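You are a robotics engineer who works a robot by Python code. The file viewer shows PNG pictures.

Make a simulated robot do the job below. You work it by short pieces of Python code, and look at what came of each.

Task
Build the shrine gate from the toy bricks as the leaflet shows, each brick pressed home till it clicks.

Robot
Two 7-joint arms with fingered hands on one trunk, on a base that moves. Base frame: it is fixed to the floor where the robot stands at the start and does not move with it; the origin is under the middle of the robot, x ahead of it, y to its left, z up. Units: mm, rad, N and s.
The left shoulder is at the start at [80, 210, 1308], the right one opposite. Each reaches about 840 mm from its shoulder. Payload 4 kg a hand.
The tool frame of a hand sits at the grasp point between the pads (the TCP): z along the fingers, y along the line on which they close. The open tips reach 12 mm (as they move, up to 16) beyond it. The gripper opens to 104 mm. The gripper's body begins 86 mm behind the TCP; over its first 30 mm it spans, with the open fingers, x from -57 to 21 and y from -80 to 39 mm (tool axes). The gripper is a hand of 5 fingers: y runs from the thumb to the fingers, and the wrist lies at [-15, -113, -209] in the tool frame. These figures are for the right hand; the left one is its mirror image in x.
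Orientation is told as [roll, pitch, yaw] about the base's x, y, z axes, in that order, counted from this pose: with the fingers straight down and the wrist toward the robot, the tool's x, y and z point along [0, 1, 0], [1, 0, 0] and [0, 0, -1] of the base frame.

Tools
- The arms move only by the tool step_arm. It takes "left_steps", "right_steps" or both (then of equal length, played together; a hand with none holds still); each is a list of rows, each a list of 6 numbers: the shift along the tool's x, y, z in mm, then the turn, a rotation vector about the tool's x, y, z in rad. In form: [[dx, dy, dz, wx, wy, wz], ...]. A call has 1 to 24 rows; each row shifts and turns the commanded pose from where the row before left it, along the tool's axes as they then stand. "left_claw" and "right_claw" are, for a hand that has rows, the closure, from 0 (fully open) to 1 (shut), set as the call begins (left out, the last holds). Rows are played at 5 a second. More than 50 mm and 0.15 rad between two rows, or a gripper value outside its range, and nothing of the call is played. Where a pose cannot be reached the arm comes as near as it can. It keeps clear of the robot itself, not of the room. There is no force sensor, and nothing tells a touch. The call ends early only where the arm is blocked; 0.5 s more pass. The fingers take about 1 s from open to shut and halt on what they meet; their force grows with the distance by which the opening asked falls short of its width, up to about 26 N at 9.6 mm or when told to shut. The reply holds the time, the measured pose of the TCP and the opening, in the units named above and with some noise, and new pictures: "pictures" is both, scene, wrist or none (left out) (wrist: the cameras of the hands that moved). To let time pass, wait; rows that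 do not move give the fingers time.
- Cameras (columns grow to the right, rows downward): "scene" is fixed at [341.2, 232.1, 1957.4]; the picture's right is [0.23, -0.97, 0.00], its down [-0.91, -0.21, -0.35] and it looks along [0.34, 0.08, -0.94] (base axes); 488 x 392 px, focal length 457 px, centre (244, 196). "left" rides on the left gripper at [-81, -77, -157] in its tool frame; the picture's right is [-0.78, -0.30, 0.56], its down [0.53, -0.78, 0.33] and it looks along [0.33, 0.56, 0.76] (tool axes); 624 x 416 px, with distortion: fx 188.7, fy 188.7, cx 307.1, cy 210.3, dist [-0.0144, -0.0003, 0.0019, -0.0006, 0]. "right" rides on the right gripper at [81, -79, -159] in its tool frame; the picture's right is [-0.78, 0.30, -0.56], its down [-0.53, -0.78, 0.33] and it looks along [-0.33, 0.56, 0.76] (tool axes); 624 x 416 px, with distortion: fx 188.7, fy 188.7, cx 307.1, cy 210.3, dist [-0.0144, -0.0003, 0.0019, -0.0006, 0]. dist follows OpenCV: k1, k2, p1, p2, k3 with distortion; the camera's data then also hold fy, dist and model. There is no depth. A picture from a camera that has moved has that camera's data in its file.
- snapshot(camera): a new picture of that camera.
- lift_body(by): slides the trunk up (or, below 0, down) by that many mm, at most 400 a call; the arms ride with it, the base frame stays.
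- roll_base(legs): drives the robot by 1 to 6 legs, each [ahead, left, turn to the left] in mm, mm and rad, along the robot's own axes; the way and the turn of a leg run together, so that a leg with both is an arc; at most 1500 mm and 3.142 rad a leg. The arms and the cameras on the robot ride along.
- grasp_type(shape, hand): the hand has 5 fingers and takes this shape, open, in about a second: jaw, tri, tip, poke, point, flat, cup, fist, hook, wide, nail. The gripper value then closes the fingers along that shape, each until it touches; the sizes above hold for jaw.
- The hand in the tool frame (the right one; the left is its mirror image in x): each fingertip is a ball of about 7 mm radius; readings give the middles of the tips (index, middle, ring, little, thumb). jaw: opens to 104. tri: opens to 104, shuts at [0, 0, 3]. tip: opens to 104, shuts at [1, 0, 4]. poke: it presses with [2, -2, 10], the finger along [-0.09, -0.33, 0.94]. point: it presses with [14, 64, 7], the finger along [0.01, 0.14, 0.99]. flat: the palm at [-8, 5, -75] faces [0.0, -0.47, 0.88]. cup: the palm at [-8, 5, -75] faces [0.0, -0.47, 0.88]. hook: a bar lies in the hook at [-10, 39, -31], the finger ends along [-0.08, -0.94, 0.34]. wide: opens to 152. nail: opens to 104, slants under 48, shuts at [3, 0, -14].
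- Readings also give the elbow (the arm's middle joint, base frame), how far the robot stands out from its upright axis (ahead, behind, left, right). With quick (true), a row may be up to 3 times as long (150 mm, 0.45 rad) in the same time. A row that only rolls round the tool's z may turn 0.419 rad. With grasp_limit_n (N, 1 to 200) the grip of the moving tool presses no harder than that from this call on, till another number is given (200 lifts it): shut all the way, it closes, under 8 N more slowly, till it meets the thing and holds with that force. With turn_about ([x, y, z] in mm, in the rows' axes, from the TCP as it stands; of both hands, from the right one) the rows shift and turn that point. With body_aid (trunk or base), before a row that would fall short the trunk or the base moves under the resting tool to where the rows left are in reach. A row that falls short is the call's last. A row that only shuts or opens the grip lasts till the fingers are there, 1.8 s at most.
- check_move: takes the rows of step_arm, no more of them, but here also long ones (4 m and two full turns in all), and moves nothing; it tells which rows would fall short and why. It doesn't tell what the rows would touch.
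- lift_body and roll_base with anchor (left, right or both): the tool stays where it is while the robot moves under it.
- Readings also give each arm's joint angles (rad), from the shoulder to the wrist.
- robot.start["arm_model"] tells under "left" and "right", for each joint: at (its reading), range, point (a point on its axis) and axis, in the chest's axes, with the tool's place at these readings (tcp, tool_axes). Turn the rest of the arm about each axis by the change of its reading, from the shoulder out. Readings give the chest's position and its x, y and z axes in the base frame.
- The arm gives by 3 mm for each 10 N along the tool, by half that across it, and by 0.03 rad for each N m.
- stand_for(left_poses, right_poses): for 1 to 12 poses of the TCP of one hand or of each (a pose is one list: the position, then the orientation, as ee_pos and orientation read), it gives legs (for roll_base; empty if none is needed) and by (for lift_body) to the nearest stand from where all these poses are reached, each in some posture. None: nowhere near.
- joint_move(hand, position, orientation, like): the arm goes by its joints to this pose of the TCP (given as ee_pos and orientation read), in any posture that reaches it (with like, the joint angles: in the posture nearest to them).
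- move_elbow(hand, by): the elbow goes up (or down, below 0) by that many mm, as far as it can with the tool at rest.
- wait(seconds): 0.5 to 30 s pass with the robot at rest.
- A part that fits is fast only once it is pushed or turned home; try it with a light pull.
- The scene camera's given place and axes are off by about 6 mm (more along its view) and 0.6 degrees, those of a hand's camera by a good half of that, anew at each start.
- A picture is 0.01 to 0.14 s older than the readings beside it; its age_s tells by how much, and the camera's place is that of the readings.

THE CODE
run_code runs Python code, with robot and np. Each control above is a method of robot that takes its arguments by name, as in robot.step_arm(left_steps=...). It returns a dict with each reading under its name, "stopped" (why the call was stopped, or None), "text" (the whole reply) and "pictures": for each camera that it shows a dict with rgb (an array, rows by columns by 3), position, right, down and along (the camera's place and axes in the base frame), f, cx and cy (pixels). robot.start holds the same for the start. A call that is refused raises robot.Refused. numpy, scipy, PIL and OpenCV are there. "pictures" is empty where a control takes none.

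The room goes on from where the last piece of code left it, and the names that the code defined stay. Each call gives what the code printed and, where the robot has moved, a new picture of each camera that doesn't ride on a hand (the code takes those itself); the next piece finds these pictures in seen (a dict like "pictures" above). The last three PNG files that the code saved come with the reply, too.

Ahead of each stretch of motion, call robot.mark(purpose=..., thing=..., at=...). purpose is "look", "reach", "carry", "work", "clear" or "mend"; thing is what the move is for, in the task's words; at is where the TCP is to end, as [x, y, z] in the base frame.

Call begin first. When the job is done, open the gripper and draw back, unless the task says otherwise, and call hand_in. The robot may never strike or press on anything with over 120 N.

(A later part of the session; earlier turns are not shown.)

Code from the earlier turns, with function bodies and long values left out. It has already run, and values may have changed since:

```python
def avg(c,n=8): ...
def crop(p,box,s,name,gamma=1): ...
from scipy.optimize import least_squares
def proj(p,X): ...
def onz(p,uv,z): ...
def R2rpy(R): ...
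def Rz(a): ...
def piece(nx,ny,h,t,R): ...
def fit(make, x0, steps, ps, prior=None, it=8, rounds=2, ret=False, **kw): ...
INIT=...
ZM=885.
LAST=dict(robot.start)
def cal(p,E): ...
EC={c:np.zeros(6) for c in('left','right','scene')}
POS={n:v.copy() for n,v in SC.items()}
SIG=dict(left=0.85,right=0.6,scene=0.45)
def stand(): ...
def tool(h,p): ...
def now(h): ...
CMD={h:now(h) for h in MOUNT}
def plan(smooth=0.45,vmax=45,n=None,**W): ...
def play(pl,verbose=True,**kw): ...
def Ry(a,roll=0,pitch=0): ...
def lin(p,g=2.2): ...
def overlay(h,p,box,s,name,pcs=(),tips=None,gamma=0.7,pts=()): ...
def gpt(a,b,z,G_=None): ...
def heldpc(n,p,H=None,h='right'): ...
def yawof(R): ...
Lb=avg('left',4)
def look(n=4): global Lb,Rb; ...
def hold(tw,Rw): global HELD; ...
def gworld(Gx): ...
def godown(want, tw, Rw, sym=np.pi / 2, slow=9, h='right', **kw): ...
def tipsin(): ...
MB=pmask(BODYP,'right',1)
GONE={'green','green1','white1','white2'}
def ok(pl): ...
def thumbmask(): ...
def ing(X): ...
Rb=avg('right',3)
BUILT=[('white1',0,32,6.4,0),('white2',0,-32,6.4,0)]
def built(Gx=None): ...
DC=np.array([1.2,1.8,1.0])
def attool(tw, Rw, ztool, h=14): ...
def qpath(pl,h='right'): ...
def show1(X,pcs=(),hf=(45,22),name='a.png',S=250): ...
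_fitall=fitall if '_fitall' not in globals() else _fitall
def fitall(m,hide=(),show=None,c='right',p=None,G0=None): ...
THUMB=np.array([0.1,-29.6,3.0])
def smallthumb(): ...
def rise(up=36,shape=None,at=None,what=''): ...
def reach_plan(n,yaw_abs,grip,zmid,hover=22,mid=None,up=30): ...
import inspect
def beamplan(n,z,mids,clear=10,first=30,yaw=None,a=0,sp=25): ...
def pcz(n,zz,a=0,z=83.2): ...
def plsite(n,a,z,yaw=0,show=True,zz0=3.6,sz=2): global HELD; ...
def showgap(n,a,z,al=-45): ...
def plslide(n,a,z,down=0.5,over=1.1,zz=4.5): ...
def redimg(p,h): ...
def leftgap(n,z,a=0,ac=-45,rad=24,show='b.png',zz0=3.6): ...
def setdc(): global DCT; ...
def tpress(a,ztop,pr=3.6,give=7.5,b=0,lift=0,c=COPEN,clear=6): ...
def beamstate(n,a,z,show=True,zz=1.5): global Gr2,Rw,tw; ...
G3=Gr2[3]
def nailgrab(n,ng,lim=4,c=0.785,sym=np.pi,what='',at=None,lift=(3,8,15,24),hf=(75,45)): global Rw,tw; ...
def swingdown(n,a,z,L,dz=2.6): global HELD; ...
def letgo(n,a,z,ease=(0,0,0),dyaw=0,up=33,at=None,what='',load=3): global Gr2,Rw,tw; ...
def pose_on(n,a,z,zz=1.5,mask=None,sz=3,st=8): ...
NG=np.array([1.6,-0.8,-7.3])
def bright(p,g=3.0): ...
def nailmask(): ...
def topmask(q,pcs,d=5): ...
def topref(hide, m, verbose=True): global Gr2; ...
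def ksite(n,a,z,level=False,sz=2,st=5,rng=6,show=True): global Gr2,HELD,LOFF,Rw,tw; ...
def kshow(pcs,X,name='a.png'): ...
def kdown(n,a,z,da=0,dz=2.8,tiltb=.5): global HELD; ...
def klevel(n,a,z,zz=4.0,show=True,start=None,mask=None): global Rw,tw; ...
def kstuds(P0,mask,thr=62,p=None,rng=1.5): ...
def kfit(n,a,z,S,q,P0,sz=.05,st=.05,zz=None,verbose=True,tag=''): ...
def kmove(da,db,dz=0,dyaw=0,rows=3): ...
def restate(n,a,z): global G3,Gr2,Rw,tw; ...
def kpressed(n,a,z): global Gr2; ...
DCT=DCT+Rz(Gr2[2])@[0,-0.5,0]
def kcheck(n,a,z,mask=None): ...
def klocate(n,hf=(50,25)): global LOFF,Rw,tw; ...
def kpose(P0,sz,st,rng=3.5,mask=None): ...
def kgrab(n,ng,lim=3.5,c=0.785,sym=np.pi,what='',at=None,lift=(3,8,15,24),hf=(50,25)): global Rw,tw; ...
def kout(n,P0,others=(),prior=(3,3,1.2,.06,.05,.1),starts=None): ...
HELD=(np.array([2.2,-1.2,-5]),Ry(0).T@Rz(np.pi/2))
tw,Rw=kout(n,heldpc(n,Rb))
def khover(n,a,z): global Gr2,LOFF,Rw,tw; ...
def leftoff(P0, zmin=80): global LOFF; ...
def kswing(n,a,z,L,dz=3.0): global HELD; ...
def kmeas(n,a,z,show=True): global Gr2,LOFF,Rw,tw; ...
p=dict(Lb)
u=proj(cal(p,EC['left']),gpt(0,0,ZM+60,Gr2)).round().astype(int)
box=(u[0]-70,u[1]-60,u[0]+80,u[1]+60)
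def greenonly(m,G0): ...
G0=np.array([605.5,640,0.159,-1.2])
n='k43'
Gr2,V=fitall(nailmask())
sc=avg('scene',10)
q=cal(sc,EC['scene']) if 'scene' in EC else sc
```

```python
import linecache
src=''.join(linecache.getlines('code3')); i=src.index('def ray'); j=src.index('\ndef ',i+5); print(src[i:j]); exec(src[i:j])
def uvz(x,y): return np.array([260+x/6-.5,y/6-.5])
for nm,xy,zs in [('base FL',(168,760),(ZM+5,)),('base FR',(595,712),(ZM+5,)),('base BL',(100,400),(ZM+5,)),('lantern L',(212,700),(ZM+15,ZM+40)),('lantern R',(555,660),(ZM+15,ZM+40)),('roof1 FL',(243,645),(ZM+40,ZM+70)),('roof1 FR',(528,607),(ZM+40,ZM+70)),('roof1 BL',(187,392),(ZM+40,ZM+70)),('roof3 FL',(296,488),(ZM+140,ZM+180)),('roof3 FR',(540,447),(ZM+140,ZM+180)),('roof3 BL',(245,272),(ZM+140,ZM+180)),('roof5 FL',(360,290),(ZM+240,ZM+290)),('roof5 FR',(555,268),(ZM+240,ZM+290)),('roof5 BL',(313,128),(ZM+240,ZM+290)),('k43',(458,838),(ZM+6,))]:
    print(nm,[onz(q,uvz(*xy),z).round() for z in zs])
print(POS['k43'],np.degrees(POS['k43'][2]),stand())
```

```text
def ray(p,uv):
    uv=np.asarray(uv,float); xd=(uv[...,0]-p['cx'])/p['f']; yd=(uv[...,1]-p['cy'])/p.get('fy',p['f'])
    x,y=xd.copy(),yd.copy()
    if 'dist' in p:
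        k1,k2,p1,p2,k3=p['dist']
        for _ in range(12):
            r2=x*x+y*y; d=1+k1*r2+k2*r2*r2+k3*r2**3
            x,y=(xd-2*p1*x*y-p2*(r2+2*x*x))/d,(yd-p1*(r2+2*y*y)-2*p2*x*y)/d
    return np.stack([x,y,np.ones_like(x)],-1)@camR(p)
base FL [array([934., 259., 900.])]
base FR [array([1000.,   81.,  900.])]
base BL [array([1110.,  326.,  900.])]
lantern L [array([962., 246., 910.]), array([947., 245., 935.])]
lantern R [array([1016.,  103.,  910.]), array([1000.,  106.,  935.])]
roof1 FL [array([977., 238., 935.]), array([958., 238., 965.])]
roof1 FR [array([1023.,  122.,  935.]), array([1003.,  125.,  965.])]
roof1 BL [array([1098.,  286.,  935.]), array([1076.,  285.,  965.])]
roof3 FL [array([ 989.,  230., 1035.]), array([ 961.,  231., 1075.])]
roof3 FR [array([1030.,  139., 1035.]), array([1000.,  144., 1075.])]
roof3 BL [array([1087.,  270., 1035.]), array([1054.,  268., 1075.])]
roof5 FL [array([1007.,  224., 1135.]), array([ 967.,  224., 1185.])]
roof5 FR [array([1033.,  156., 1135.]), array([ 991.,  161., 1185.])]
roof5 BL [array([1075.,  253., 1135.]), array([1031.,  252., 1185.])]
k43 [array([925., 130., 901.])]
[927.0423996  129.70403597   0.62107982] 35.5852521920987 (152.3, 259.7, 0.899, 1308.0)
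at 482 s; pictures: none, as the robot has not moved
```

```python
nn=np.array([.938,.348,0]); Rg=Ry(np.radians(-54)); pg=np.r_[POS[n][:2],ZM]-Rg@NG+DC; p,R=CMD['right']
W=[(np.array([655,520,ZM+145]),Ry(np.radians(58))),(np.array([760,270,ZM+110]),Ry(np.radians(-5))),(pg-nn*62+[0,22,48],Ry(np.radians(-47))),(pg-nn*25+[0,0,20],Rg,18)]
pl=plan(right=W); o=ok(pl); print(o,len(pl['right'])); qpath(pl)
for p_,R_ in pl['right'][::2]+pl['right'][-1:]:
    c=p_+R_@[85,-86,-168]; print(p_.round(),round(np.degrees(R2rpy(R_)[2])),'cam',c.round(),round(c@nn))
print(ok({'right':pl['right'][-1:]+[(pg,Rg)]}) if False else '')
```

```text
every row is in reach 24
min q2 0.83  min margin 0.54  max err 0.0 [ 0.35  0.87  1.1   1.07 -1.15 -1.04  0.71]
[ 601.  667. 1057.] 97 cam [ 528.  571. 1225.] 694
[ 620.  616. 1051.] 84 cam [ 526.  540. 1219.] 681
[ 640.  560. 1045.] 69 cam [ 530.  511. 1213.] 675
[ 662.  503. 1038.] 54 cam [ 543.  484. 1206.] 678
[ 688.  442. 1030.] 38 cam [ 567.  456. 1198.] 691
[ 713.  383. 1021.] 23 cam [ 600.  427. 1189.] 711
[ 738.  323. 1013.] 8 cam [ 640.  395. 1181.] 738
[ 765.  265. 1002.] -7 cam [ 689.  360. 1170.] 771
[803. 214. 978.] -22 cam [ 755.  325. 1146.] 821
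[843. 165. 954.] -37 cam [ 824.  284. 1122.] 872
[878. 128. 930.] -49 cam [ 885.  249. 1098.] 916
[902. 122. 911.] -54 cam [ 919.  241. 1079.] 946
[904. 121. 909.] -54 cam [ 922.  241. 1077.] 949
at 482 s; pictures: scene
```

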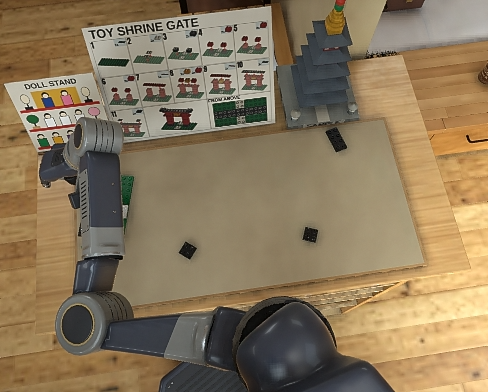

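```python
r=play(pl,right_claw=0.60)
sc=avg('scene',10); crop(sc,(240,20,400,190),6,'b.png')
t,R=now('right'); q=cal(sc,EC['scene']); print('cam px',(proj(q,t+R@[81,-79,-159])-[240,20]+.5)*6,'roof3',(proj(q,np.array([986,230,1039.]))-[240,20]+.5)*6)
klocate(n)
```

```text
t488.1 right at [904.06 123.95 908.07] rpy [ -0.13   0.23 -53.64] err [ 0.09  2.73 -1.05] [0.11 0.24 0.36] w 42.3 q [ 0.28  1.1   1.56  1.06 -1.52 -0.8   0.63]
["right joints allow a turn about the tool's z of: [0.873, -2.269]"]
cam px [382.8873486  461.38070401] roof3 [416.8894291  369.45971746]
k43 at [923.91 131.11 895.53] normal [ 0.  -0.1] yaw 35.10 moved [-3.13  1.4   0.12] [ 0.1  0.  -0.5] rms [1.7] sd [0.06 0.22 0.3 ] [143, 149, 152]
in tool [20.26  6.05 12.46]
studs 8 [923.63 131.71 896.62] 35.39 [ 0.  -0.   0.1  0.1 -2.2  0.8  0.1 -0.6 -2.1  1.1  0.2 -0.1 -0.  -0.2  0.1 -0. ]
in tool [20.33  5.66 11.81]
tips in piece [array([-18.3, -22.9,  26.2]), array([-20.6,  34.3,  27.2])]
at 488 s; pictures: scene, b.png, a.png
```

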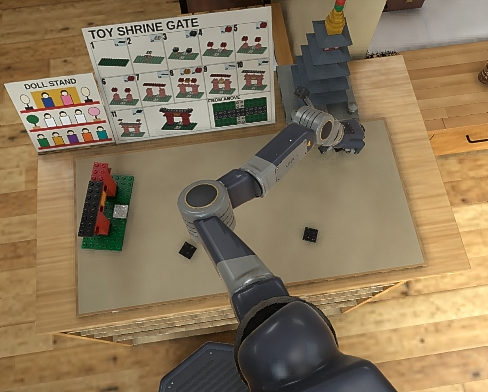

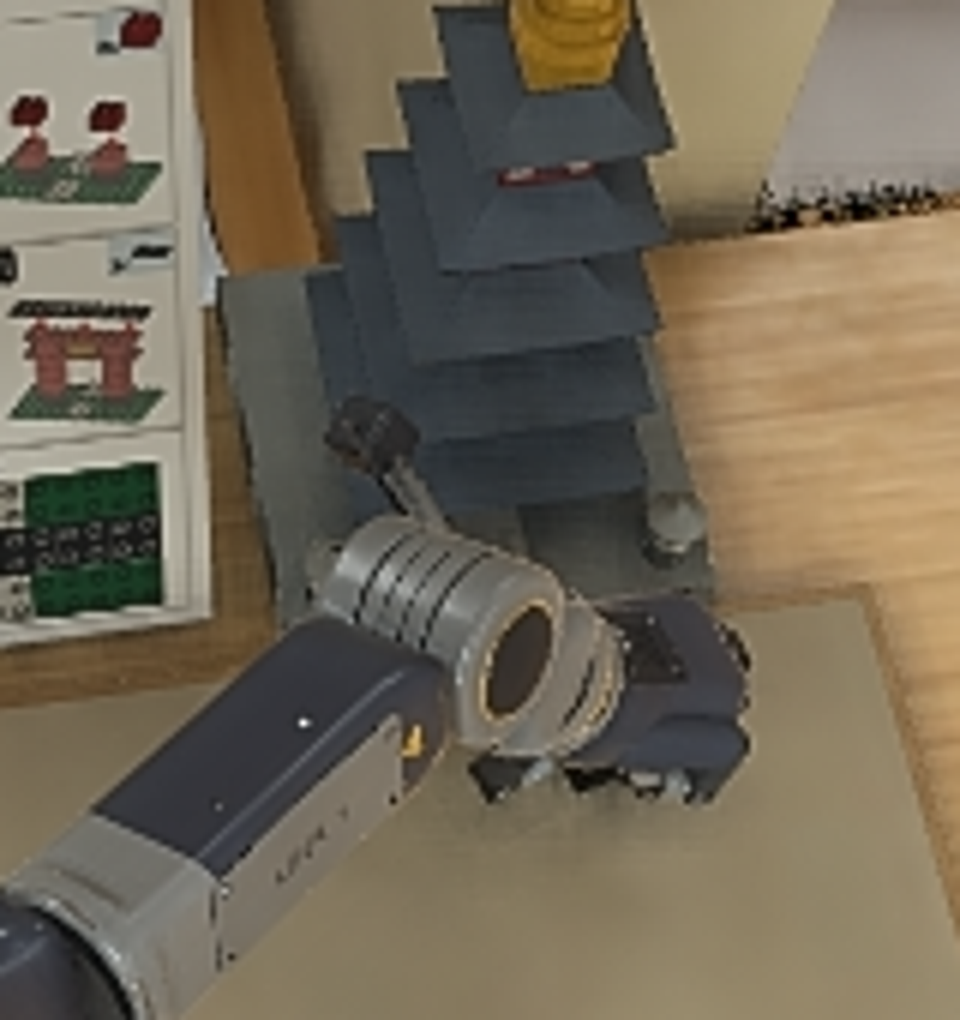

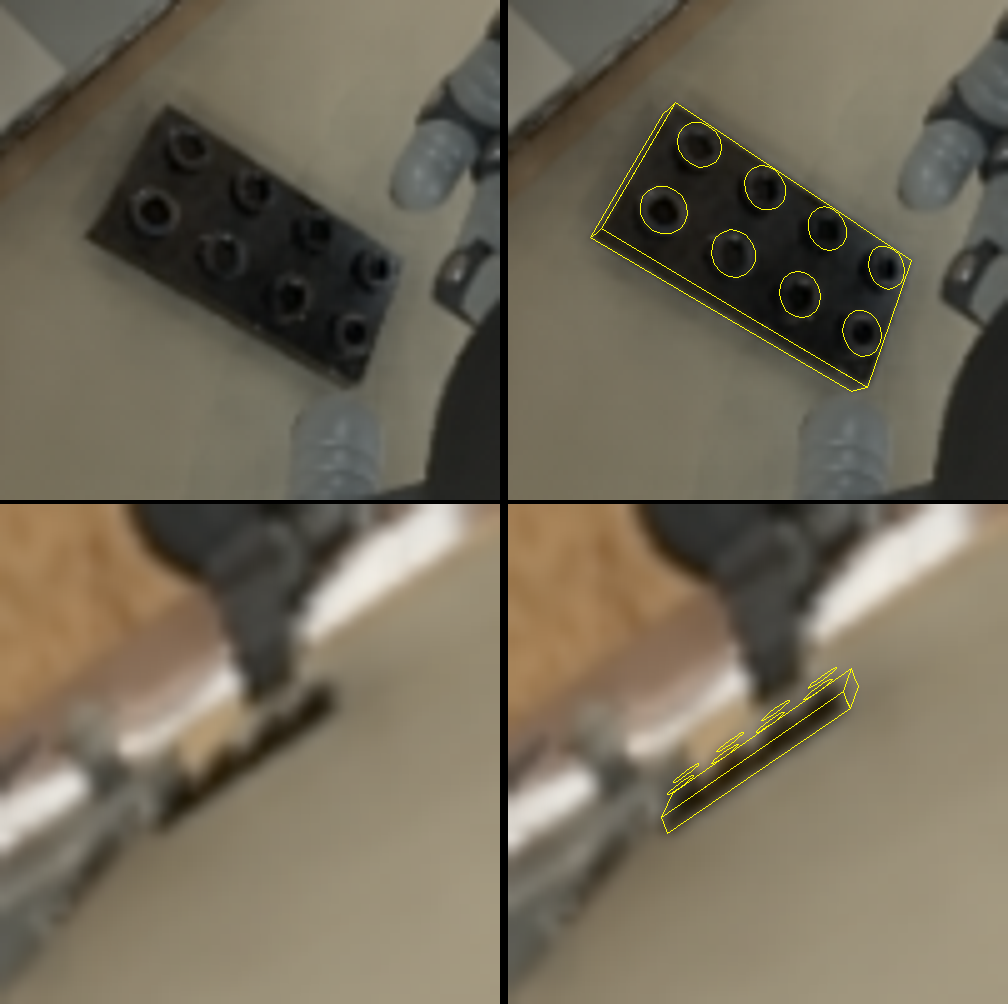

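```python
def kgrab(n,ng,lim=3.5,c=0.785,sym=np.pi,what='',at=None,lift=(3,8,15,24),hf=(50,25),back=np.zeros(3)):
    global tw,Rw
    r=godown(ng,tw,Rw,sym=sym,verbose=False); print(r['right_fingertips'],CMD['right'][0].round(1))
    look(12); P0=piece(*INIT[n][:3],tw,Rw); tw,Rw=kout(n,P0,prior=(3,3,.7,.002,.002,.05))
    hold(tw,Rw); print('in tool',HELD[0].round(2))
    e=HELD[0]-ng
    if np.abs(e).max()>3: print('OFF'); show1(tw,[piece(*INIT[n][:3],tw,Rw)],hf); return False
    p,R=CMD['right']; dz=np.clip(.5*(e[2]+.8)+.5*(p[2]-886.8),0,2); p1=p+R@[e[0]*.8,0,dz]; print('down',dz.round(1))
    r=play({'right':[(p1,R)]*3},right_claw=c,grasp_limit_n=lim); print(r['right_fingertips'])
    robot.mark(purpose='carry',thing=what,at=np.round(at).tolist())
    r=play({'right':[(p1+[0,0,z]+back*max(0,z-8)/16,R) for z in lift]}); print(r['right_fingertips'])
    HELD_=(np.array([ng[0]+.4,-1.2,-5]),HELD[1]); look(12); tw,Rw=kout(n,heldpc(n,Rb,HELD_)); hold(tw,Rw)
    print(tw.round(2),np.degrees(yawof(Rw)).round(2),'tilt in tool x,y',np.degrees(HELD[1][:2,2]).round(1),'in tool',HELD[0].round(2)); tipsin()
    show1(tw,[piece(*INIT[n][:3],tw,Rw)],hf); return True
kgrab(n,NG,what='black 2x4 plate',at=gpt(64,0,ZM+115.2-4,Gr2),back=-nn*12)
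```

```text
["right joints allow a turn about the tool's z of: [0.698, -2.094]"]
[[1.5, 28.1, -14.4], [-9.5, -4.6, -47.2], [-25.2, -7.2, -55.1], [-36.3, -9.3, -61.8], [0.3, -29.1, -15.2]] [922.8 127.2 889.9]
in tool [ 3.04 -2.51 -6.19]
down 2.0
t490.2 right at [922.53 126.49 888.64] rpy [ -0.09   0.06 -55.14] err [-1.22 -1.33  0.71] [-0.    0.11 -0.05] w 28.3 q [ 0.36  1.08  1.49  0.89 -1.59 -0.81  0.8 ]
["right joints allow a turn about the tool's z of: [0.698, -2.094]"]
[[1.8, 21.2, -13.0], [-9.5, -4.6, -47.2], [-25.2, -7.2, -55.1], [-36.3, -9.3, -61.8], [1.7, -22.8, -14.4]]
t491.4 right at [912.28 124.32 909.44] rpy [ -0.04   0.31 -55.11] err [-0.21  0.68 -2.5 ] [ 0.23  0.22 -0.03] w 26.4 q [ 0.31  1.11  1.53  1.01 -1.56 -0.83  0.7 ]
["right joints allow a turn about the tool's z of: [0.873, -2.269]"]
[[2.1, 20.1, -13.1], [-8.2, -4.5, -54.2], [-25.5, -6.8, -60.5], [-36.0, -7.6, -67.5], [2.2, -22.3, -14.9]]
[913.73 125.74 913.68] 35.43 tilt in tool x,y [2.8 0.7] in tool [ 1.99 -0.36 -4.24]
tips in piece [array([ -0.5, -20.3,   9.1]), array([-0.1, 22.1, 10.4])]
at 491 s; pictures: scene, a.png
```

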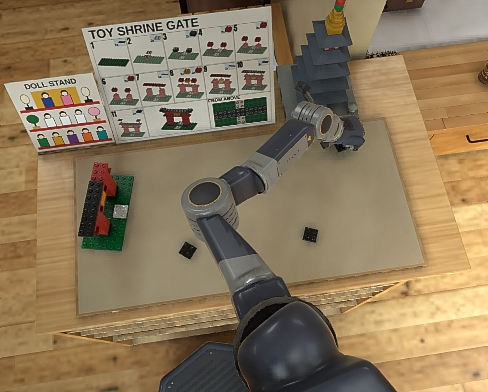

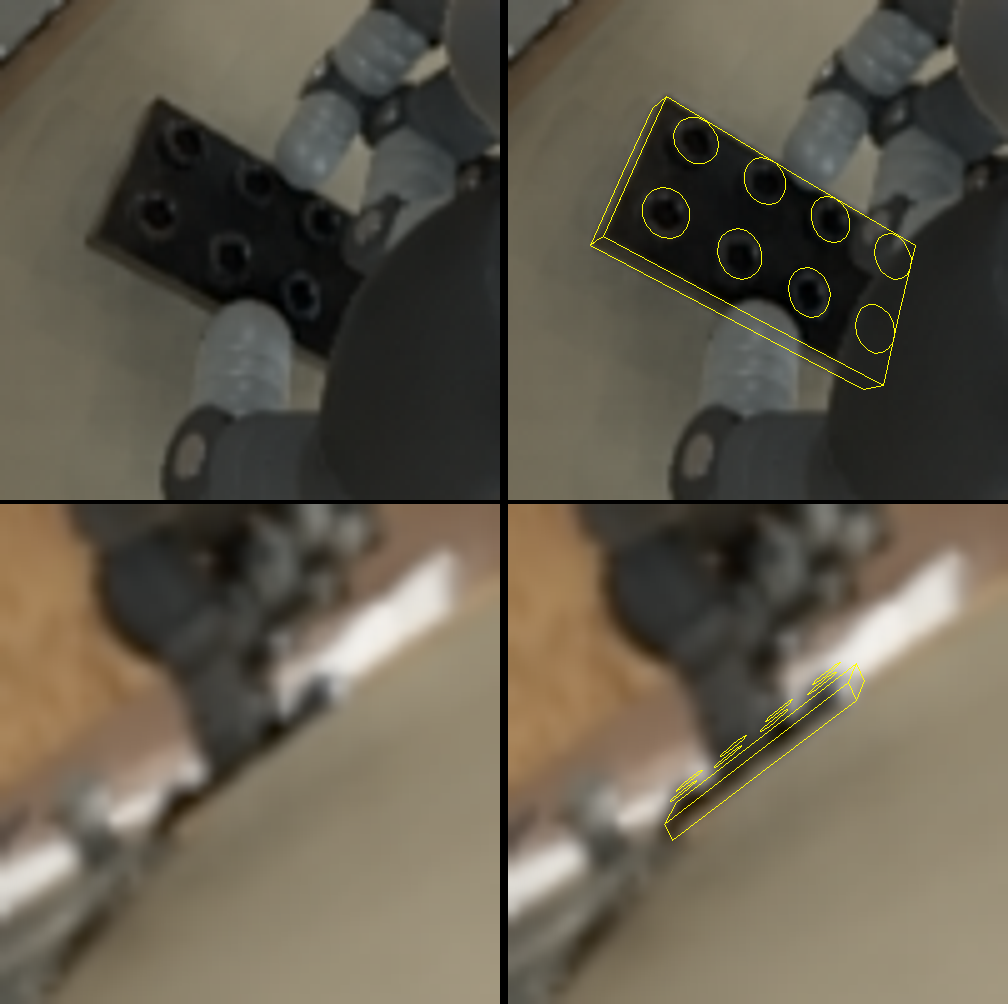

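```python
pl,hv=beamplan(n,115.2,[(868,132,38,-44),(780,280,75,2),(715,480,138,56),(688,585,146,86)],clear=12,sp=42,a=66)
o=ok(pl); print(o,len(pl['right']),hv); qpath(pl)
for p_,R_ in pl['right'][::2]+pl['right'][-1:]:
    c=p_+R_@[85,-86,-168]; print(p_.round(),round(np.degrees(R2rpy(R_)[2])),'cam',c.round(),round(c@nn))
```

```text
every row is in reach 24 [ 673.6122997   652.83176416 1023.86828786]
min q2 0.73  min margin 0.52  max err 0.0 [-0.45  1.32  1.45  1.07 -0.65 -1.47 -1.46]
[907. 125. 914.] -54 cam [ 925.  244. 1082.] 953
[861. 145. 937.] -40 cam [ 849.  266. 1105.] 889
[831. 195. 949.] -24 cam [ 788.  308. 1117.] 846
[802. 244. 961.] -9 cam [ 730.  341. 1129.] 804
[775. 296. 975.] 6 cam [ 680.  371. 1143.] 767
[757. 352. 993.] 21 cam [ 646.  400. 1161.] 745
[ 738.  409. 1011.] 37 cam [ 618.  425. 1179.] 728
[ 720.  465. 1029.] 52 cam [ 600.  450. 1197.] 719
[ 705.  520. 1036.] 67 cam [ 593.  473. 1204.] 721
[ 691.  573. 1040.] 83 cam [ 596.  499. 1208.] 732
[ 678.  634. 1034.] 97 cam [ 604.  538. 1202.] 753
[ 674.  652. 1025.] 98 cam [ 602.  554. 1193.] 758
[ 674.  653. 1024.] 98 cam [ 602.  555. 1192.] 758
at 491 s; pictures: scene
```

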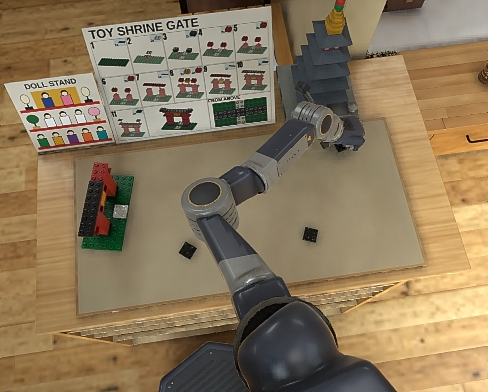

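```python
r=play(pl); print(r['right_fingertips']); khover(n,64,115.2)
```

```text
t497.2 right at [ 674.35  651.41 1024.53] rpy [-0.05  0.17 98.57] err [ 0.74 -1.42  0.66] [-0.16 -0.07  0.14] w 26.4 q [-0.43  1.24  1.3   1.09 -0.52 -1.53 -1.4 ]
["right joints allow a turn about the tool's z of: [2.618, -0.873]"]
[[3.8, 20.4, -14.0], [-8.2, -4.5, -54.2], [-24.5, -6.1, -62.5], [-37.3, -6.5, -67.5], [1.8, -21.7, -13.8]]
green [605.253 639.336   0.158  -0.507] | outline [ 4.32 -0.53 18.69] yaw -0.95 tilt a,b [-16.8  -0.2] in tool [ 1.8  -1.59 -4.25] hand [ 70.14   1.04 129.63]
studs [ 3.31 -1.52 18.77] yaw -1.21 tilt a,b [-14.9   0.1] res [ 0.1  0.2 -0.1 -0.9 -0.2  0.   0.2  0.6  0.  -0.2 -0.  -0. ]
at 497 s; pictures: scene, a.png
```

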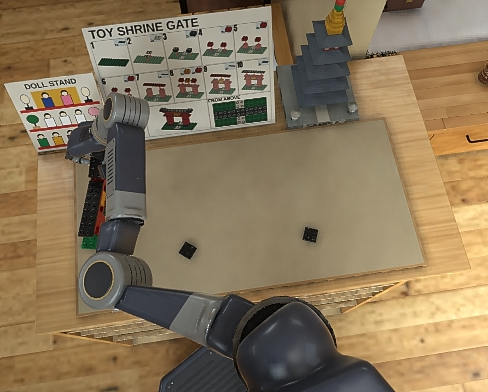

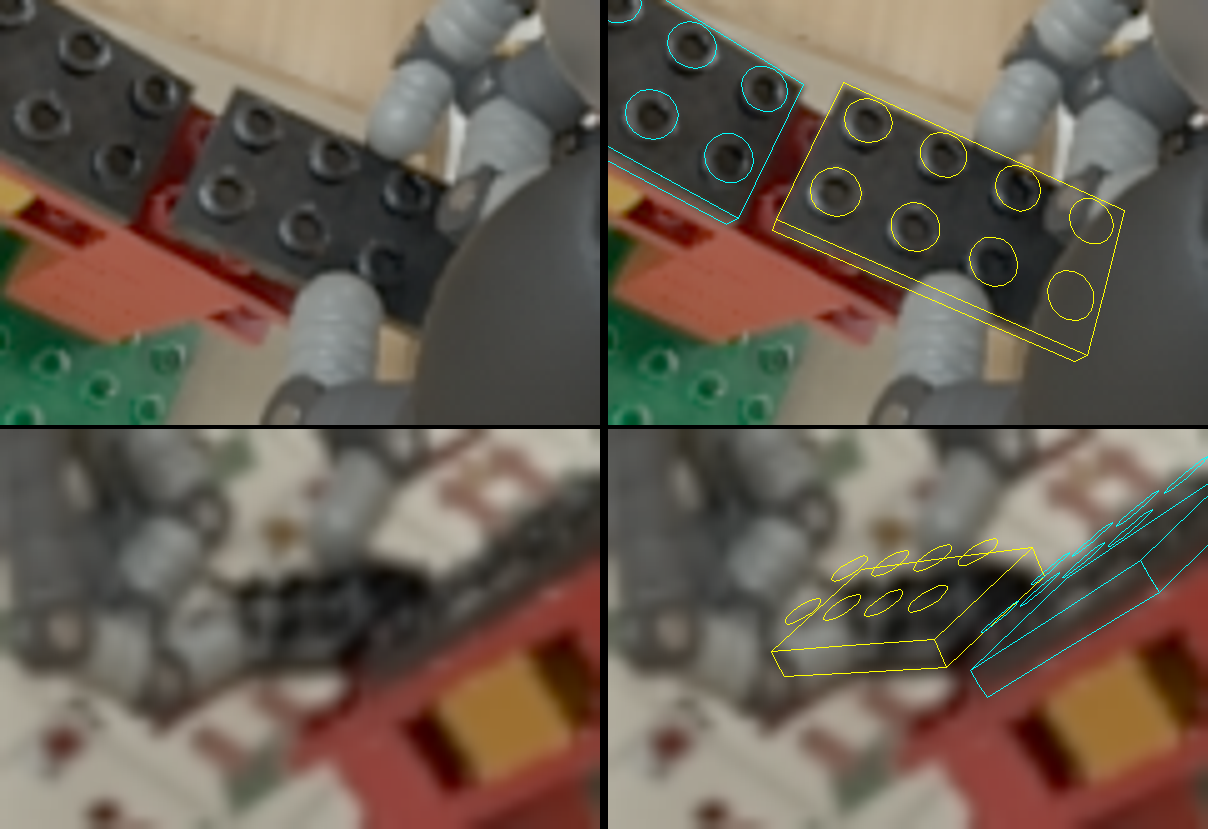

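```python
tw=attool(tw,Rw,-2.7,h=6); hold(tw,Rw); print(ing(tw)-[64,0,115.2])
kswing(n,65.3,115.2,32,dz=2.6); kmeas(n,64,115.2)
```

```text
[ 5.1   0.25 17.13]
t498.7 right at [ 672.49  651.   1010.35] rpy [ 0.02  0.08 99.49] err [ 0.87 -1.33  0.74] [-0.09  0.01  0.1 ] w 27.3 q [-0.43  1.22  1.31  1.07 -0.5  -1.52 -1.42]
["right joints allow a turn about the tool's z of: [2.618, -0.873]"]
[[1.0, 20.4, -14.7], [-8.2, -4.5, -54.2], [-24.5, -6.1, -62.5], [-37.3, -6.5, -67.5], [1.7, -22.0, -14.8]]
outline level 4.5 [ 0.11 -0.52  4.51] yaw 0.07 | free [ 0.36 -0.07  3.54] yaw -0.48 tilt [-0.9 -0.7]
6 studs level 4.5 [ 0.   -0.52  4.5 ] yaw 0.24 tilt a,b [-0. -0.] res [-0.5  0.   0.   0.4 -0.1 -0.2  0.5 -0.2  0.   0.2  0.  -0.1]
        free [0.62 0.26 3.98] yaw -0.08 tilt a,b [-1.5 -2.2] res [-0.2 -0.1 -0.   0.3  0.1 -0.2  0.3 -0.3  0.1  0.2 -0.3  0. ]
blend: if 4.5 [ 0.06 -0.51] if 3.3 [0.67 0.13] yaw 0.15
green [606.027 640.289   0.159  -0.844] in tool [ 3.27 -0.56 -3.92] hand [ 67.32   0.06 115.78]
at 499 s; pictures: scene, a.png
```

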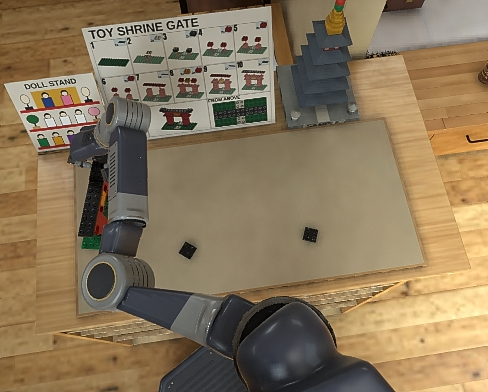

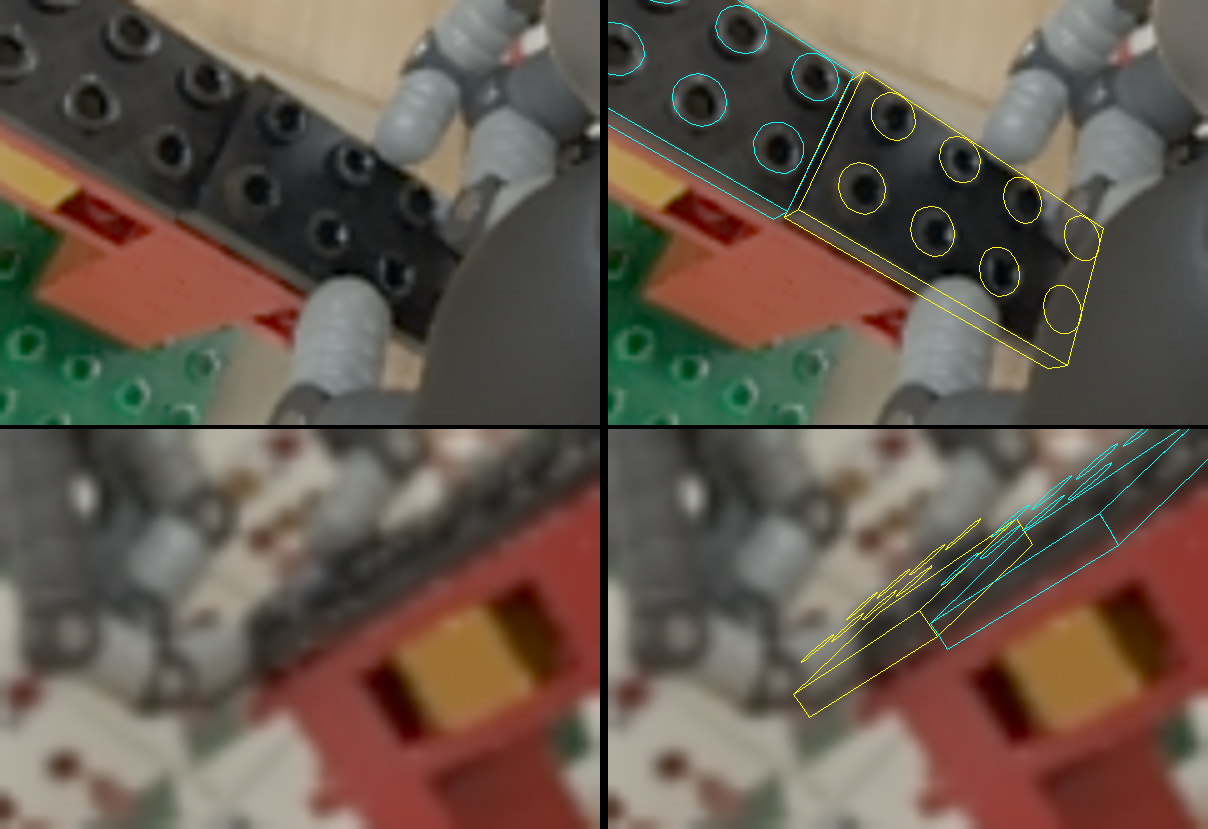

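```python
letgo(n,64,115.2,ease=(-.4,.35,-0.8),at=gpt(56,0,ZM+115.2+6.4+7,Gr2)-Ry(Gr2[2]+np.pi/2)@THUMB,what='press the black 2x4 plate home',up=33,load=2.5)
```

```text
["right joints allow a turn about the tool's z of: [2.618, -0.873]"]
t501.7 right at [ 673.21  650.63 1040.93] rpy [ 0.01  0.19 99.4 ] err [ 2.04 -1.99 -0.88] [-0.19 -0.02  0.02] w 41.6 q [-0.44  1.27  1.29  1.1  -0.54 -1.57 -1.4 ]
["right joints allow a turn about the tool's z of: [2.618, -0.873]"]
[[0.7, 28.0, -13.7], [-8.7, -3.9, -46.9], [-25.0, -7.0, -56.6], [-37.2, -8.8, -62.0], [0.9, -28.7, -15.5]]
topref 15 studs, shift a,b [-0.07 -0.38] z 0.15 yaw -0.09 rms px 0.06
5 studs; level 4.5 [ 0.22 -0.37  4.5 ] yaw -0.20 tilt a,b [ 0. -0.] res [-0.2  0.1 -0.   0.   0.1 -0.1  0.2 -0.2 -0.2  0.2]
         level 3.3 [0.65 0.13 3.3 ] yaw -0.23 tilt a,b [-0. -0.] res [-0.1  0.1  0.   0.1  0.1 -0.2  0.1 -0.2 -0.3  0.2]
         outline 3.5 [0.21 0.49 3.5 ] yaw -1.03 green [605.984 639.313   0.157  -0.855]
at 503 s; pictures: scene, a.png
```

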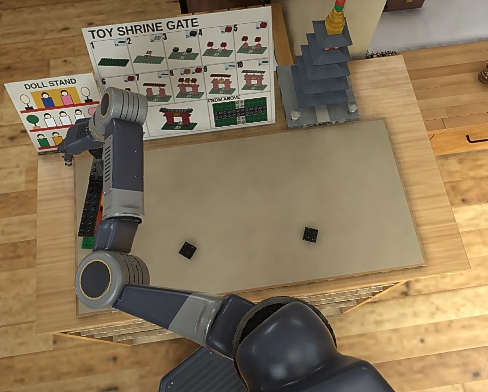

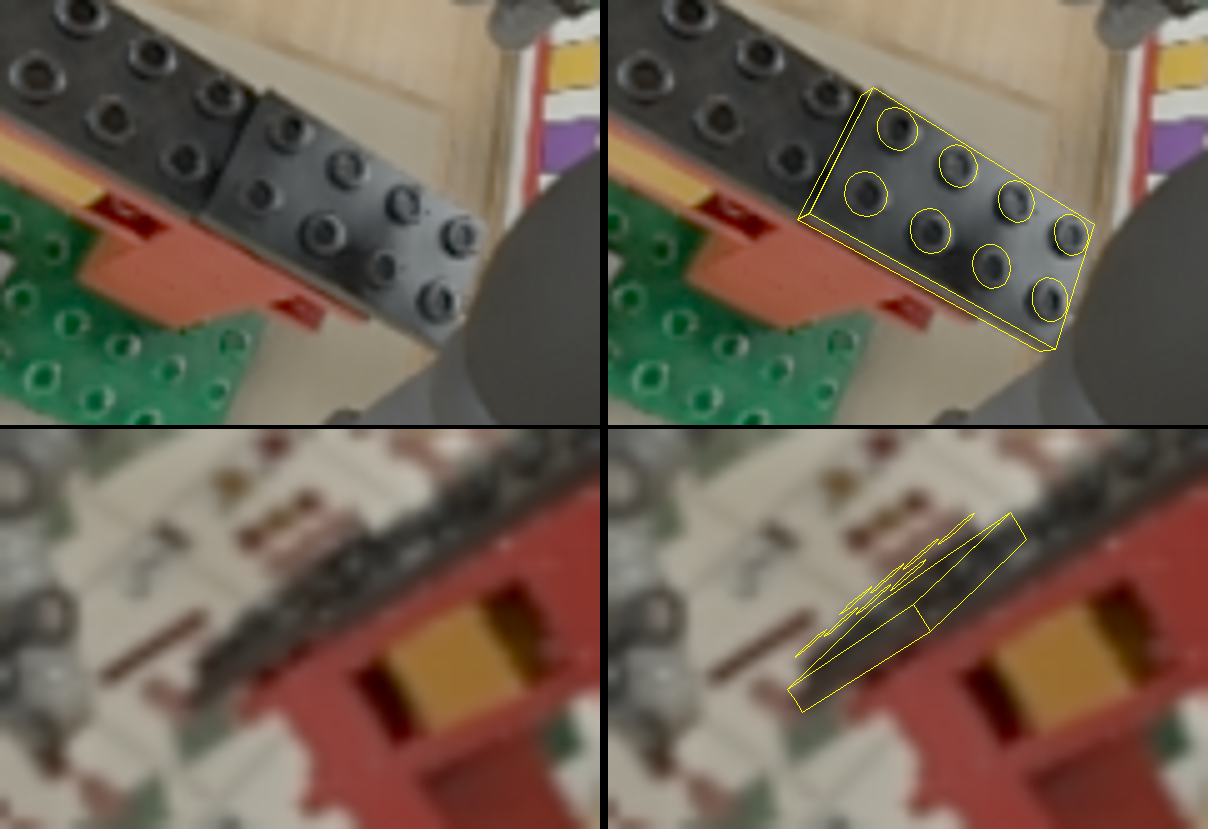

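```python
def kpressed(n,a,z):
    global Gr2
    look(12); mk=lambda zz:piece(*INIT[n][:3],gpt(a,0,ZM+Gr2[3]+z+zz,Gr2),Rz(Gr2[2]))
    q=cal(Rb,EC['right']); Gr2,V=greenonly(thumbmask()|topmask(q,[mk(1)],7),Gr2); G_=Gr2.copy(); topref([mk(1)],thumbmask())
    t,R=tool('right',Rb); th=ing(t+R@np.array(LAST['right_fingertips'][4]))
    print(Gr2.round(3),'thumb',th,'over the seated top %.1f'%(th[2]-z-INIT[n][2]),'give %.1f'%(t[2]-CMD['right'][0][2]+DCT[2]-Gr2[3]+G3))
    P0=mk(1); S,q=kstuds(P0,smallthumb()|MB,rng=2)
    if S:
        Xw=np.array([s['X'] for s in S])@P0['R'].T+P0['t']; UV=np.array([s['uv'] for s in S])
        s=least_squares(lambda v:((proj(q,Xw+[0,0,v[0]])-UV)/.25).ravel(),[0.],loss='soft_l1'); print(n,'proud %.2f'%(s.x[0]+1),len(S),'studs, rest',(s.fun*.25).round(1))
    kshow([mk(0)],P0['t'])
r=tpress(56,121.6,pr=3.8,give=7,b=0); kpressed(n,64,115.2)
```

```text
t505.0 right at [ 655.31  681.65 1028.96] rpy [-0.27 -0.05 99.44] err [0.47 2.16 9.8 ] [ 0.1  -0.26  0.05] w 44.1 q [-0.47  1.26  1.3   1.02 -0.53 -1.48 -1.35]
["right joints allow a turn about the tool's z of: [2.443, -0.873]"]
[[9.2, 28.9, 4.4], [-9.2, 29.3, 3.5], [-25.0, -7.0, -56.6], [-36.6, -7.7, -62.6], [-1.4, -28.3, 1.5]]
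topref 14 studs, shift a,b [ 0.03 -0.23] z 0.92 yaw -0.07 rms px 0.07
[606.453 641.558   0.161  -1.032] thumb [ 56.17   3.44 133.06] over the seated top 11.5 give 11.0
k43 proud 1.10 3 studs, rest [-0.5  0.2  0.   0.2  0.7  0.1]
at 505 s; pictures: scene, a.png
```

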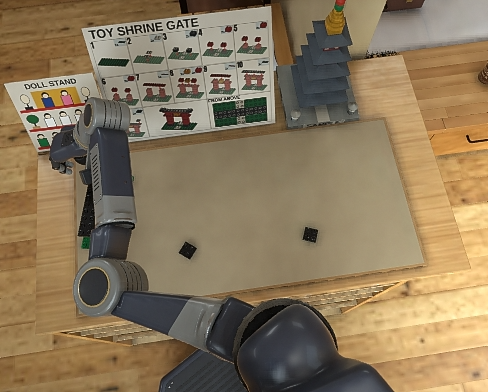

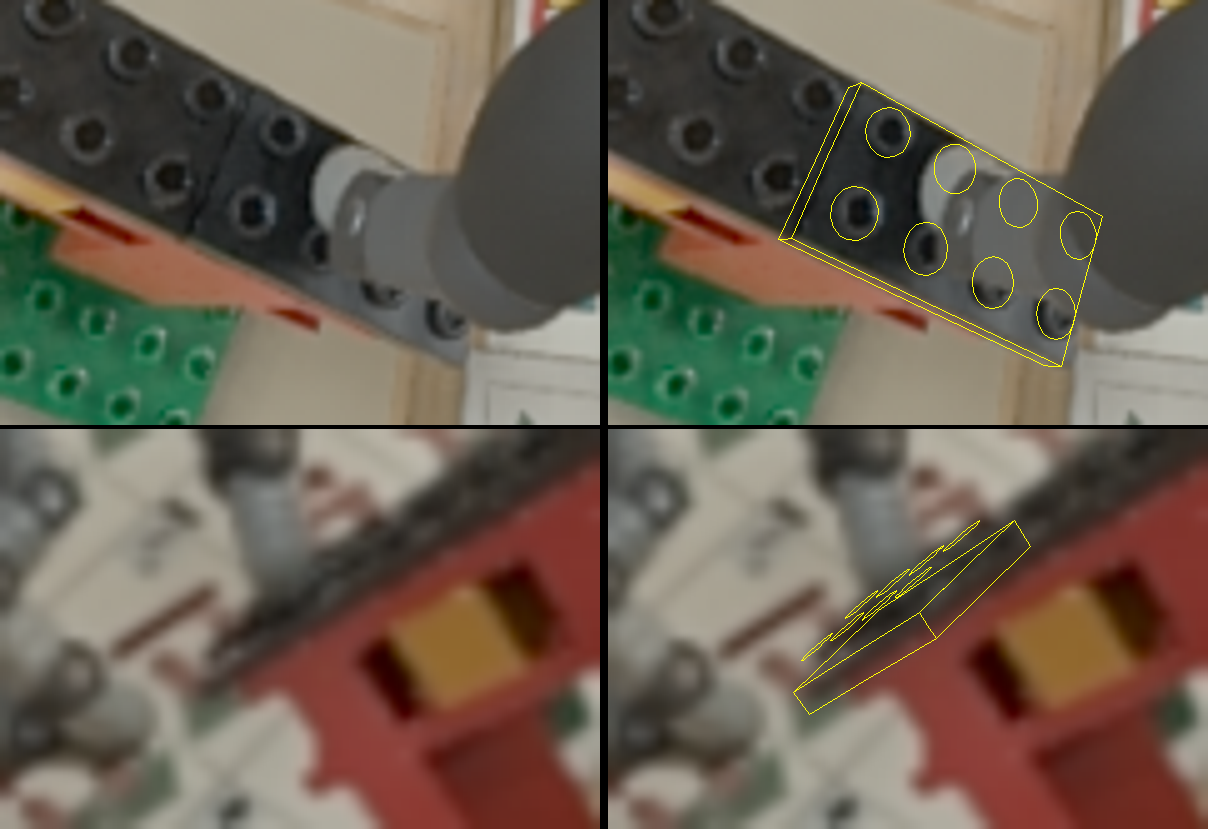

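```python
r=tpress(56,121.6,pr=2.5,give=8.5,b=-4.5,lift=1,clear=2); kpressed(n,64,115.2)
```

```text
t506.9 right at [ 655.67  676.76 1028.21] rpy [-0.12  0.11 99.36] err [-0.32 -0.78 10.73] [-0.09 -0.13 -0.02] w 44.9 q [-0.46  1.25  1.29  1.02 -0.52 -1.48 -1.35]
["right joints allow a turn about the tool's z of: [2.443, -0.873]"]
[[9.2, 28.9, 4.4], [-9.2, 29.3, 3.5], [-25.0, -7.0, -56.6], [-36.6, -7.7, -62.6], [0.1, -29.1, 1.3]]
topref 14 studs, shift a,b [ 0.05 -0.78] z 1.41 yaw -0.10 rms px 0.16
[606.112 637.884   0.159  -0.532] thumb [ 55.12   1.44 132.09] over the seated top 10.5 give 11.4
k43 proud -0.52 2 studs, rest [-0.  -0.5  0.   0. ]
at 507 s; pictures: scene, a.png
```

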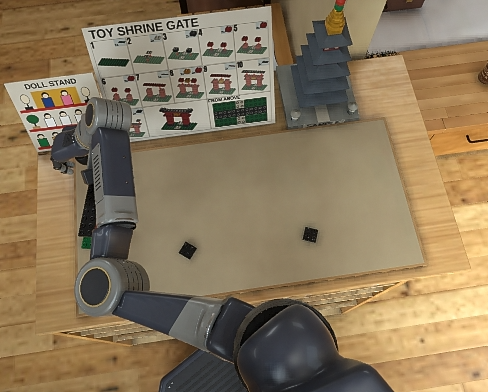

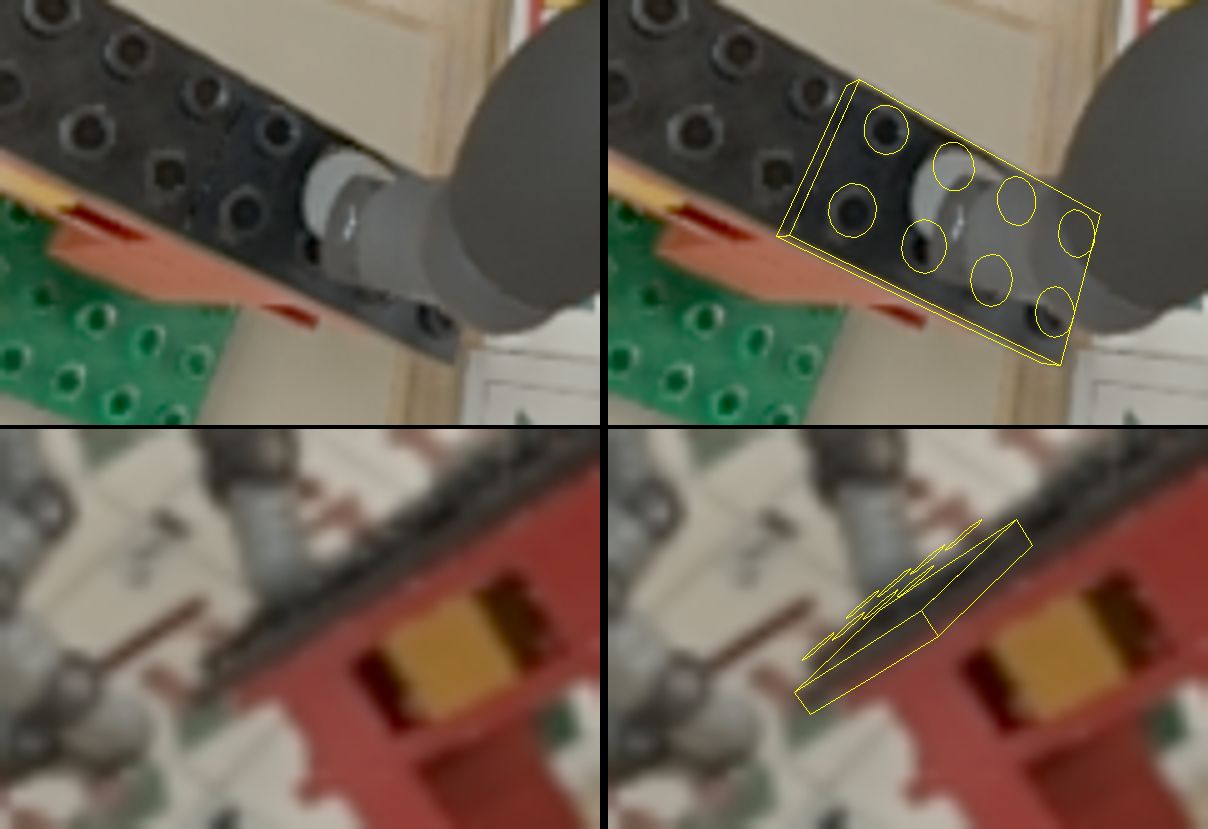

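```python
BUILT.append(('k43',64,0,115.2,0)); GONE.add('k43')
n='k21'
rise(38,'nail',at=np.r_[POS[n][:2],ZM-7],what='black 2x2 plate')
look(12); Gr2,V=fitall(nailmask()); print('all',Gr2.round(3),V.rms)
for nm,a_ in(('k41',-64),('k42',0),('k43',64)): kcheck(nm,a_,115.2,mask=nailmask())
overlay('right',Rb,(110,140,370,300),4.5,'b.png',[],gamma=.55)
print(np.degrees(POS[n][2]))
pl,pg=reach_plan(n,73,NG,ZM+150,up=0,hover=20,mid=[(625,560,np.radians(86),ZM+148)]); o=ok(pl); print(o,len(pl['right'])); qpath(pl)
if o.startswith('every'):
    r=play(pl,right_claw=0.60); klocate(n,(36,20))
```

```text
["right joints allow a turn about the tool's z of: [2.443, -0.873]"]
all [605.442 640.12    0.157  -1.552] 2.954557859402474
k41 proud 0.10 7 studs, rest [ 0.6  0.1  0.6 -0.   0.5  0.   0.5 -0.1  0.4 -0.   0.7 -0.2  0.6  0. ]
   free [-0.37  0.05 -0.08] yaw -0.17 tilt a,b [ 0.1 -1.3] res [ 0.  -0.   0.   0.1  0.  -0.  -0.1 -0.  -0.2 -0.   0.1 -0.1  0.1  0.1]
k42 proud -0.86 8 studs, rest [ 0.5  0.2  0.7  0.4  0.3  0.1  0.3  0.3  0.3  0.2  0.1  0.3  0.1  0.1 -0.   0.4]
   free [-0.49 -0.19  0.61] yaw 0.28 tilt a,b [-0.  -0.6] res [-0.1  0.   0.2  0.  -0.1  0.  -0.  -0.   0.   0.  -0.1 -0.   0.  -0.  -0.   0. ]
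k43 proud -0.25 6 studs, rest [-0.  -0.1  0.2  0.  -0.2 -0.4  0.  -0.1  0.1  0.4 -0.2 -0.3]
   free [ 0.03 -0.16  0.  ] yaw -0.02 tilt a,b [-0.3  0.2] res [-0.   0.   0.1  0.1 -0.2 -0.3  0.  -0.   0.2  0.5 -0.1 -0.2]
73.24806765817381
every row is in reach 11
min q2 0.81  min margin 0.47  max err 0.0 [-1.14  0.84  2.08  2.02 -0.06 -1.49 -1.52]
t511.7 right at [559.19 423.59 909.64] rpy [-0.04 -0.06 73.2 ] err [ 0.63 -3.01  0.52] [ 0.05 -0.06 -0.05] w 42.1 q [-1.09  0.88  2.1   2.02 -0.08 -1.49 -1.59]
["right joints allow a turn about the tool's z of: [6.283, -1.571]"]
k21 at [556.32 423.47 894.61] normal [-0.  0.] yaw 73.22 moved [ 0.72 -1.03 -0.8 ] [-0. -0. -0.] rms [2.0] sd [0.14 0.09 0.28] [56, 53, 60]
in tool [ 2.72 -0.96 15.02]
studs 3 [555.44 423.12 896.27] 71.67 [ 0.5 -0.4 -0.   0.1 -2.1  0.2]
in tool [ 3.16 -1.32 14.02]
tips in piece [array([29.1, -1.8, 29. ]), array([-26.3,  -3.3,  29.6])]
at 512 s; pictures: scene, b.png, a.png
```

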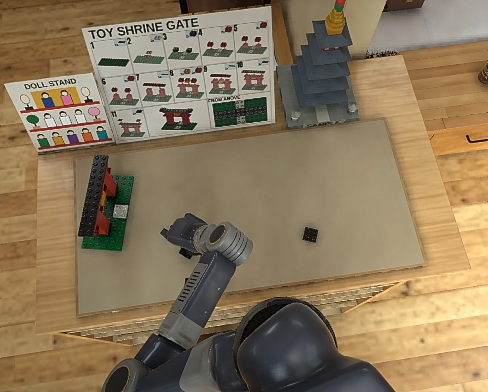

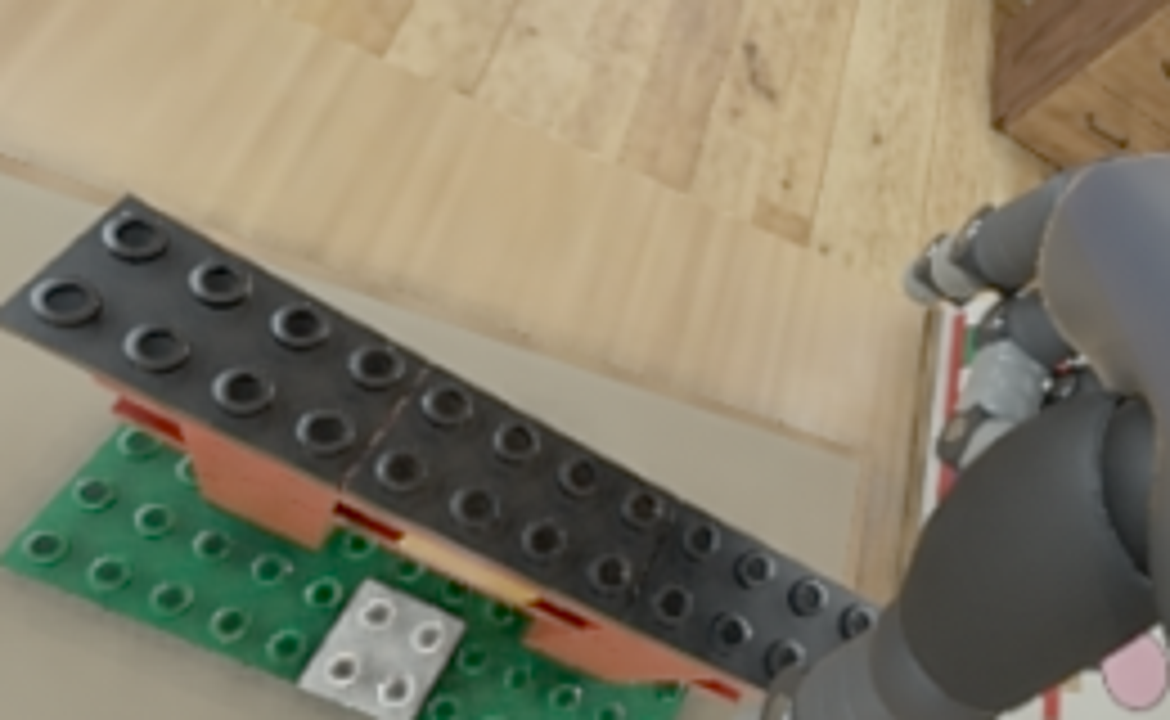

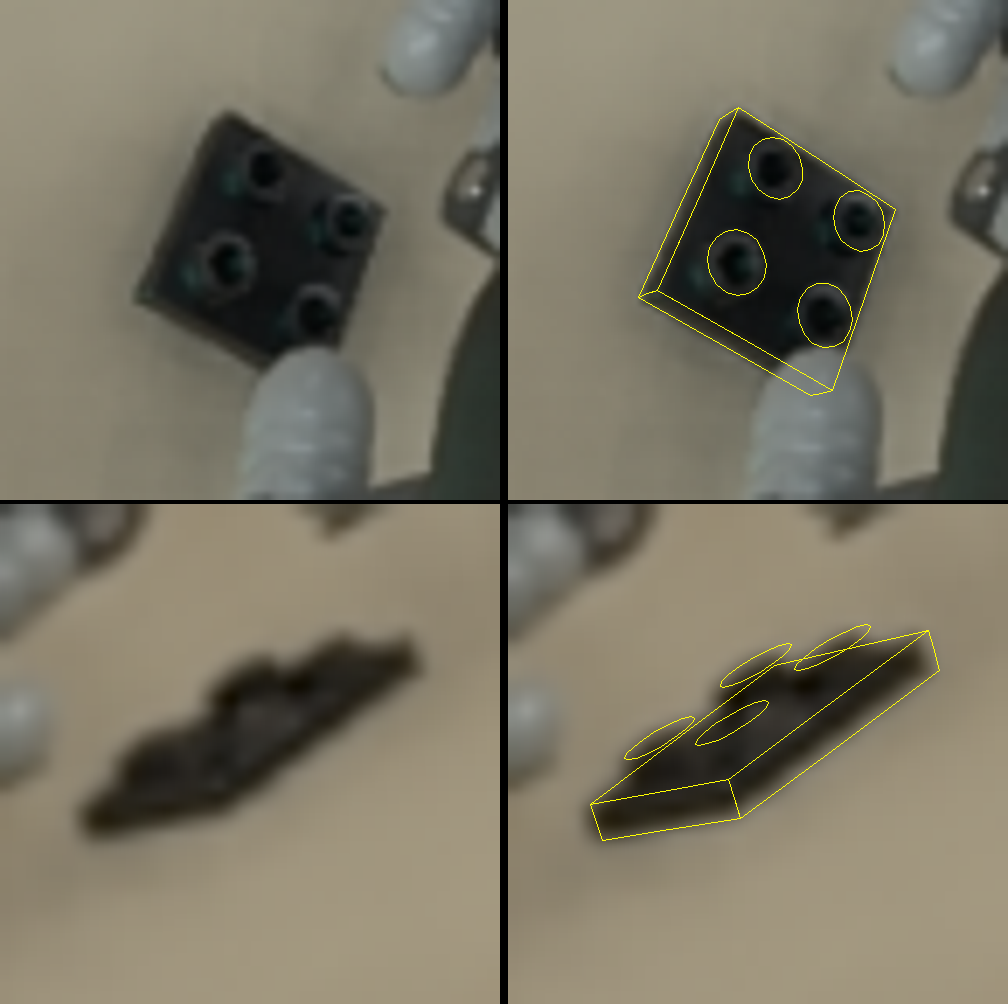

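```python
sc=avg('scene',24); crop(sc,(105,85,280,150),8,'a.png')
tw,Rw=kout(n,piece(*INIT[n][:3],tw,Rw),prior=(3,3,.5,.002,.002,.05)); hold(tw,Rw); print(tw,np.degrees(yawof(Rw)),HELD[0])
```

```text
[556.42701653 423.58013897 894.19612027] 72.96671524934465 [ 2.65090605 -0.82566484 15.43676997]
at 512 s; pictures: a.png
```

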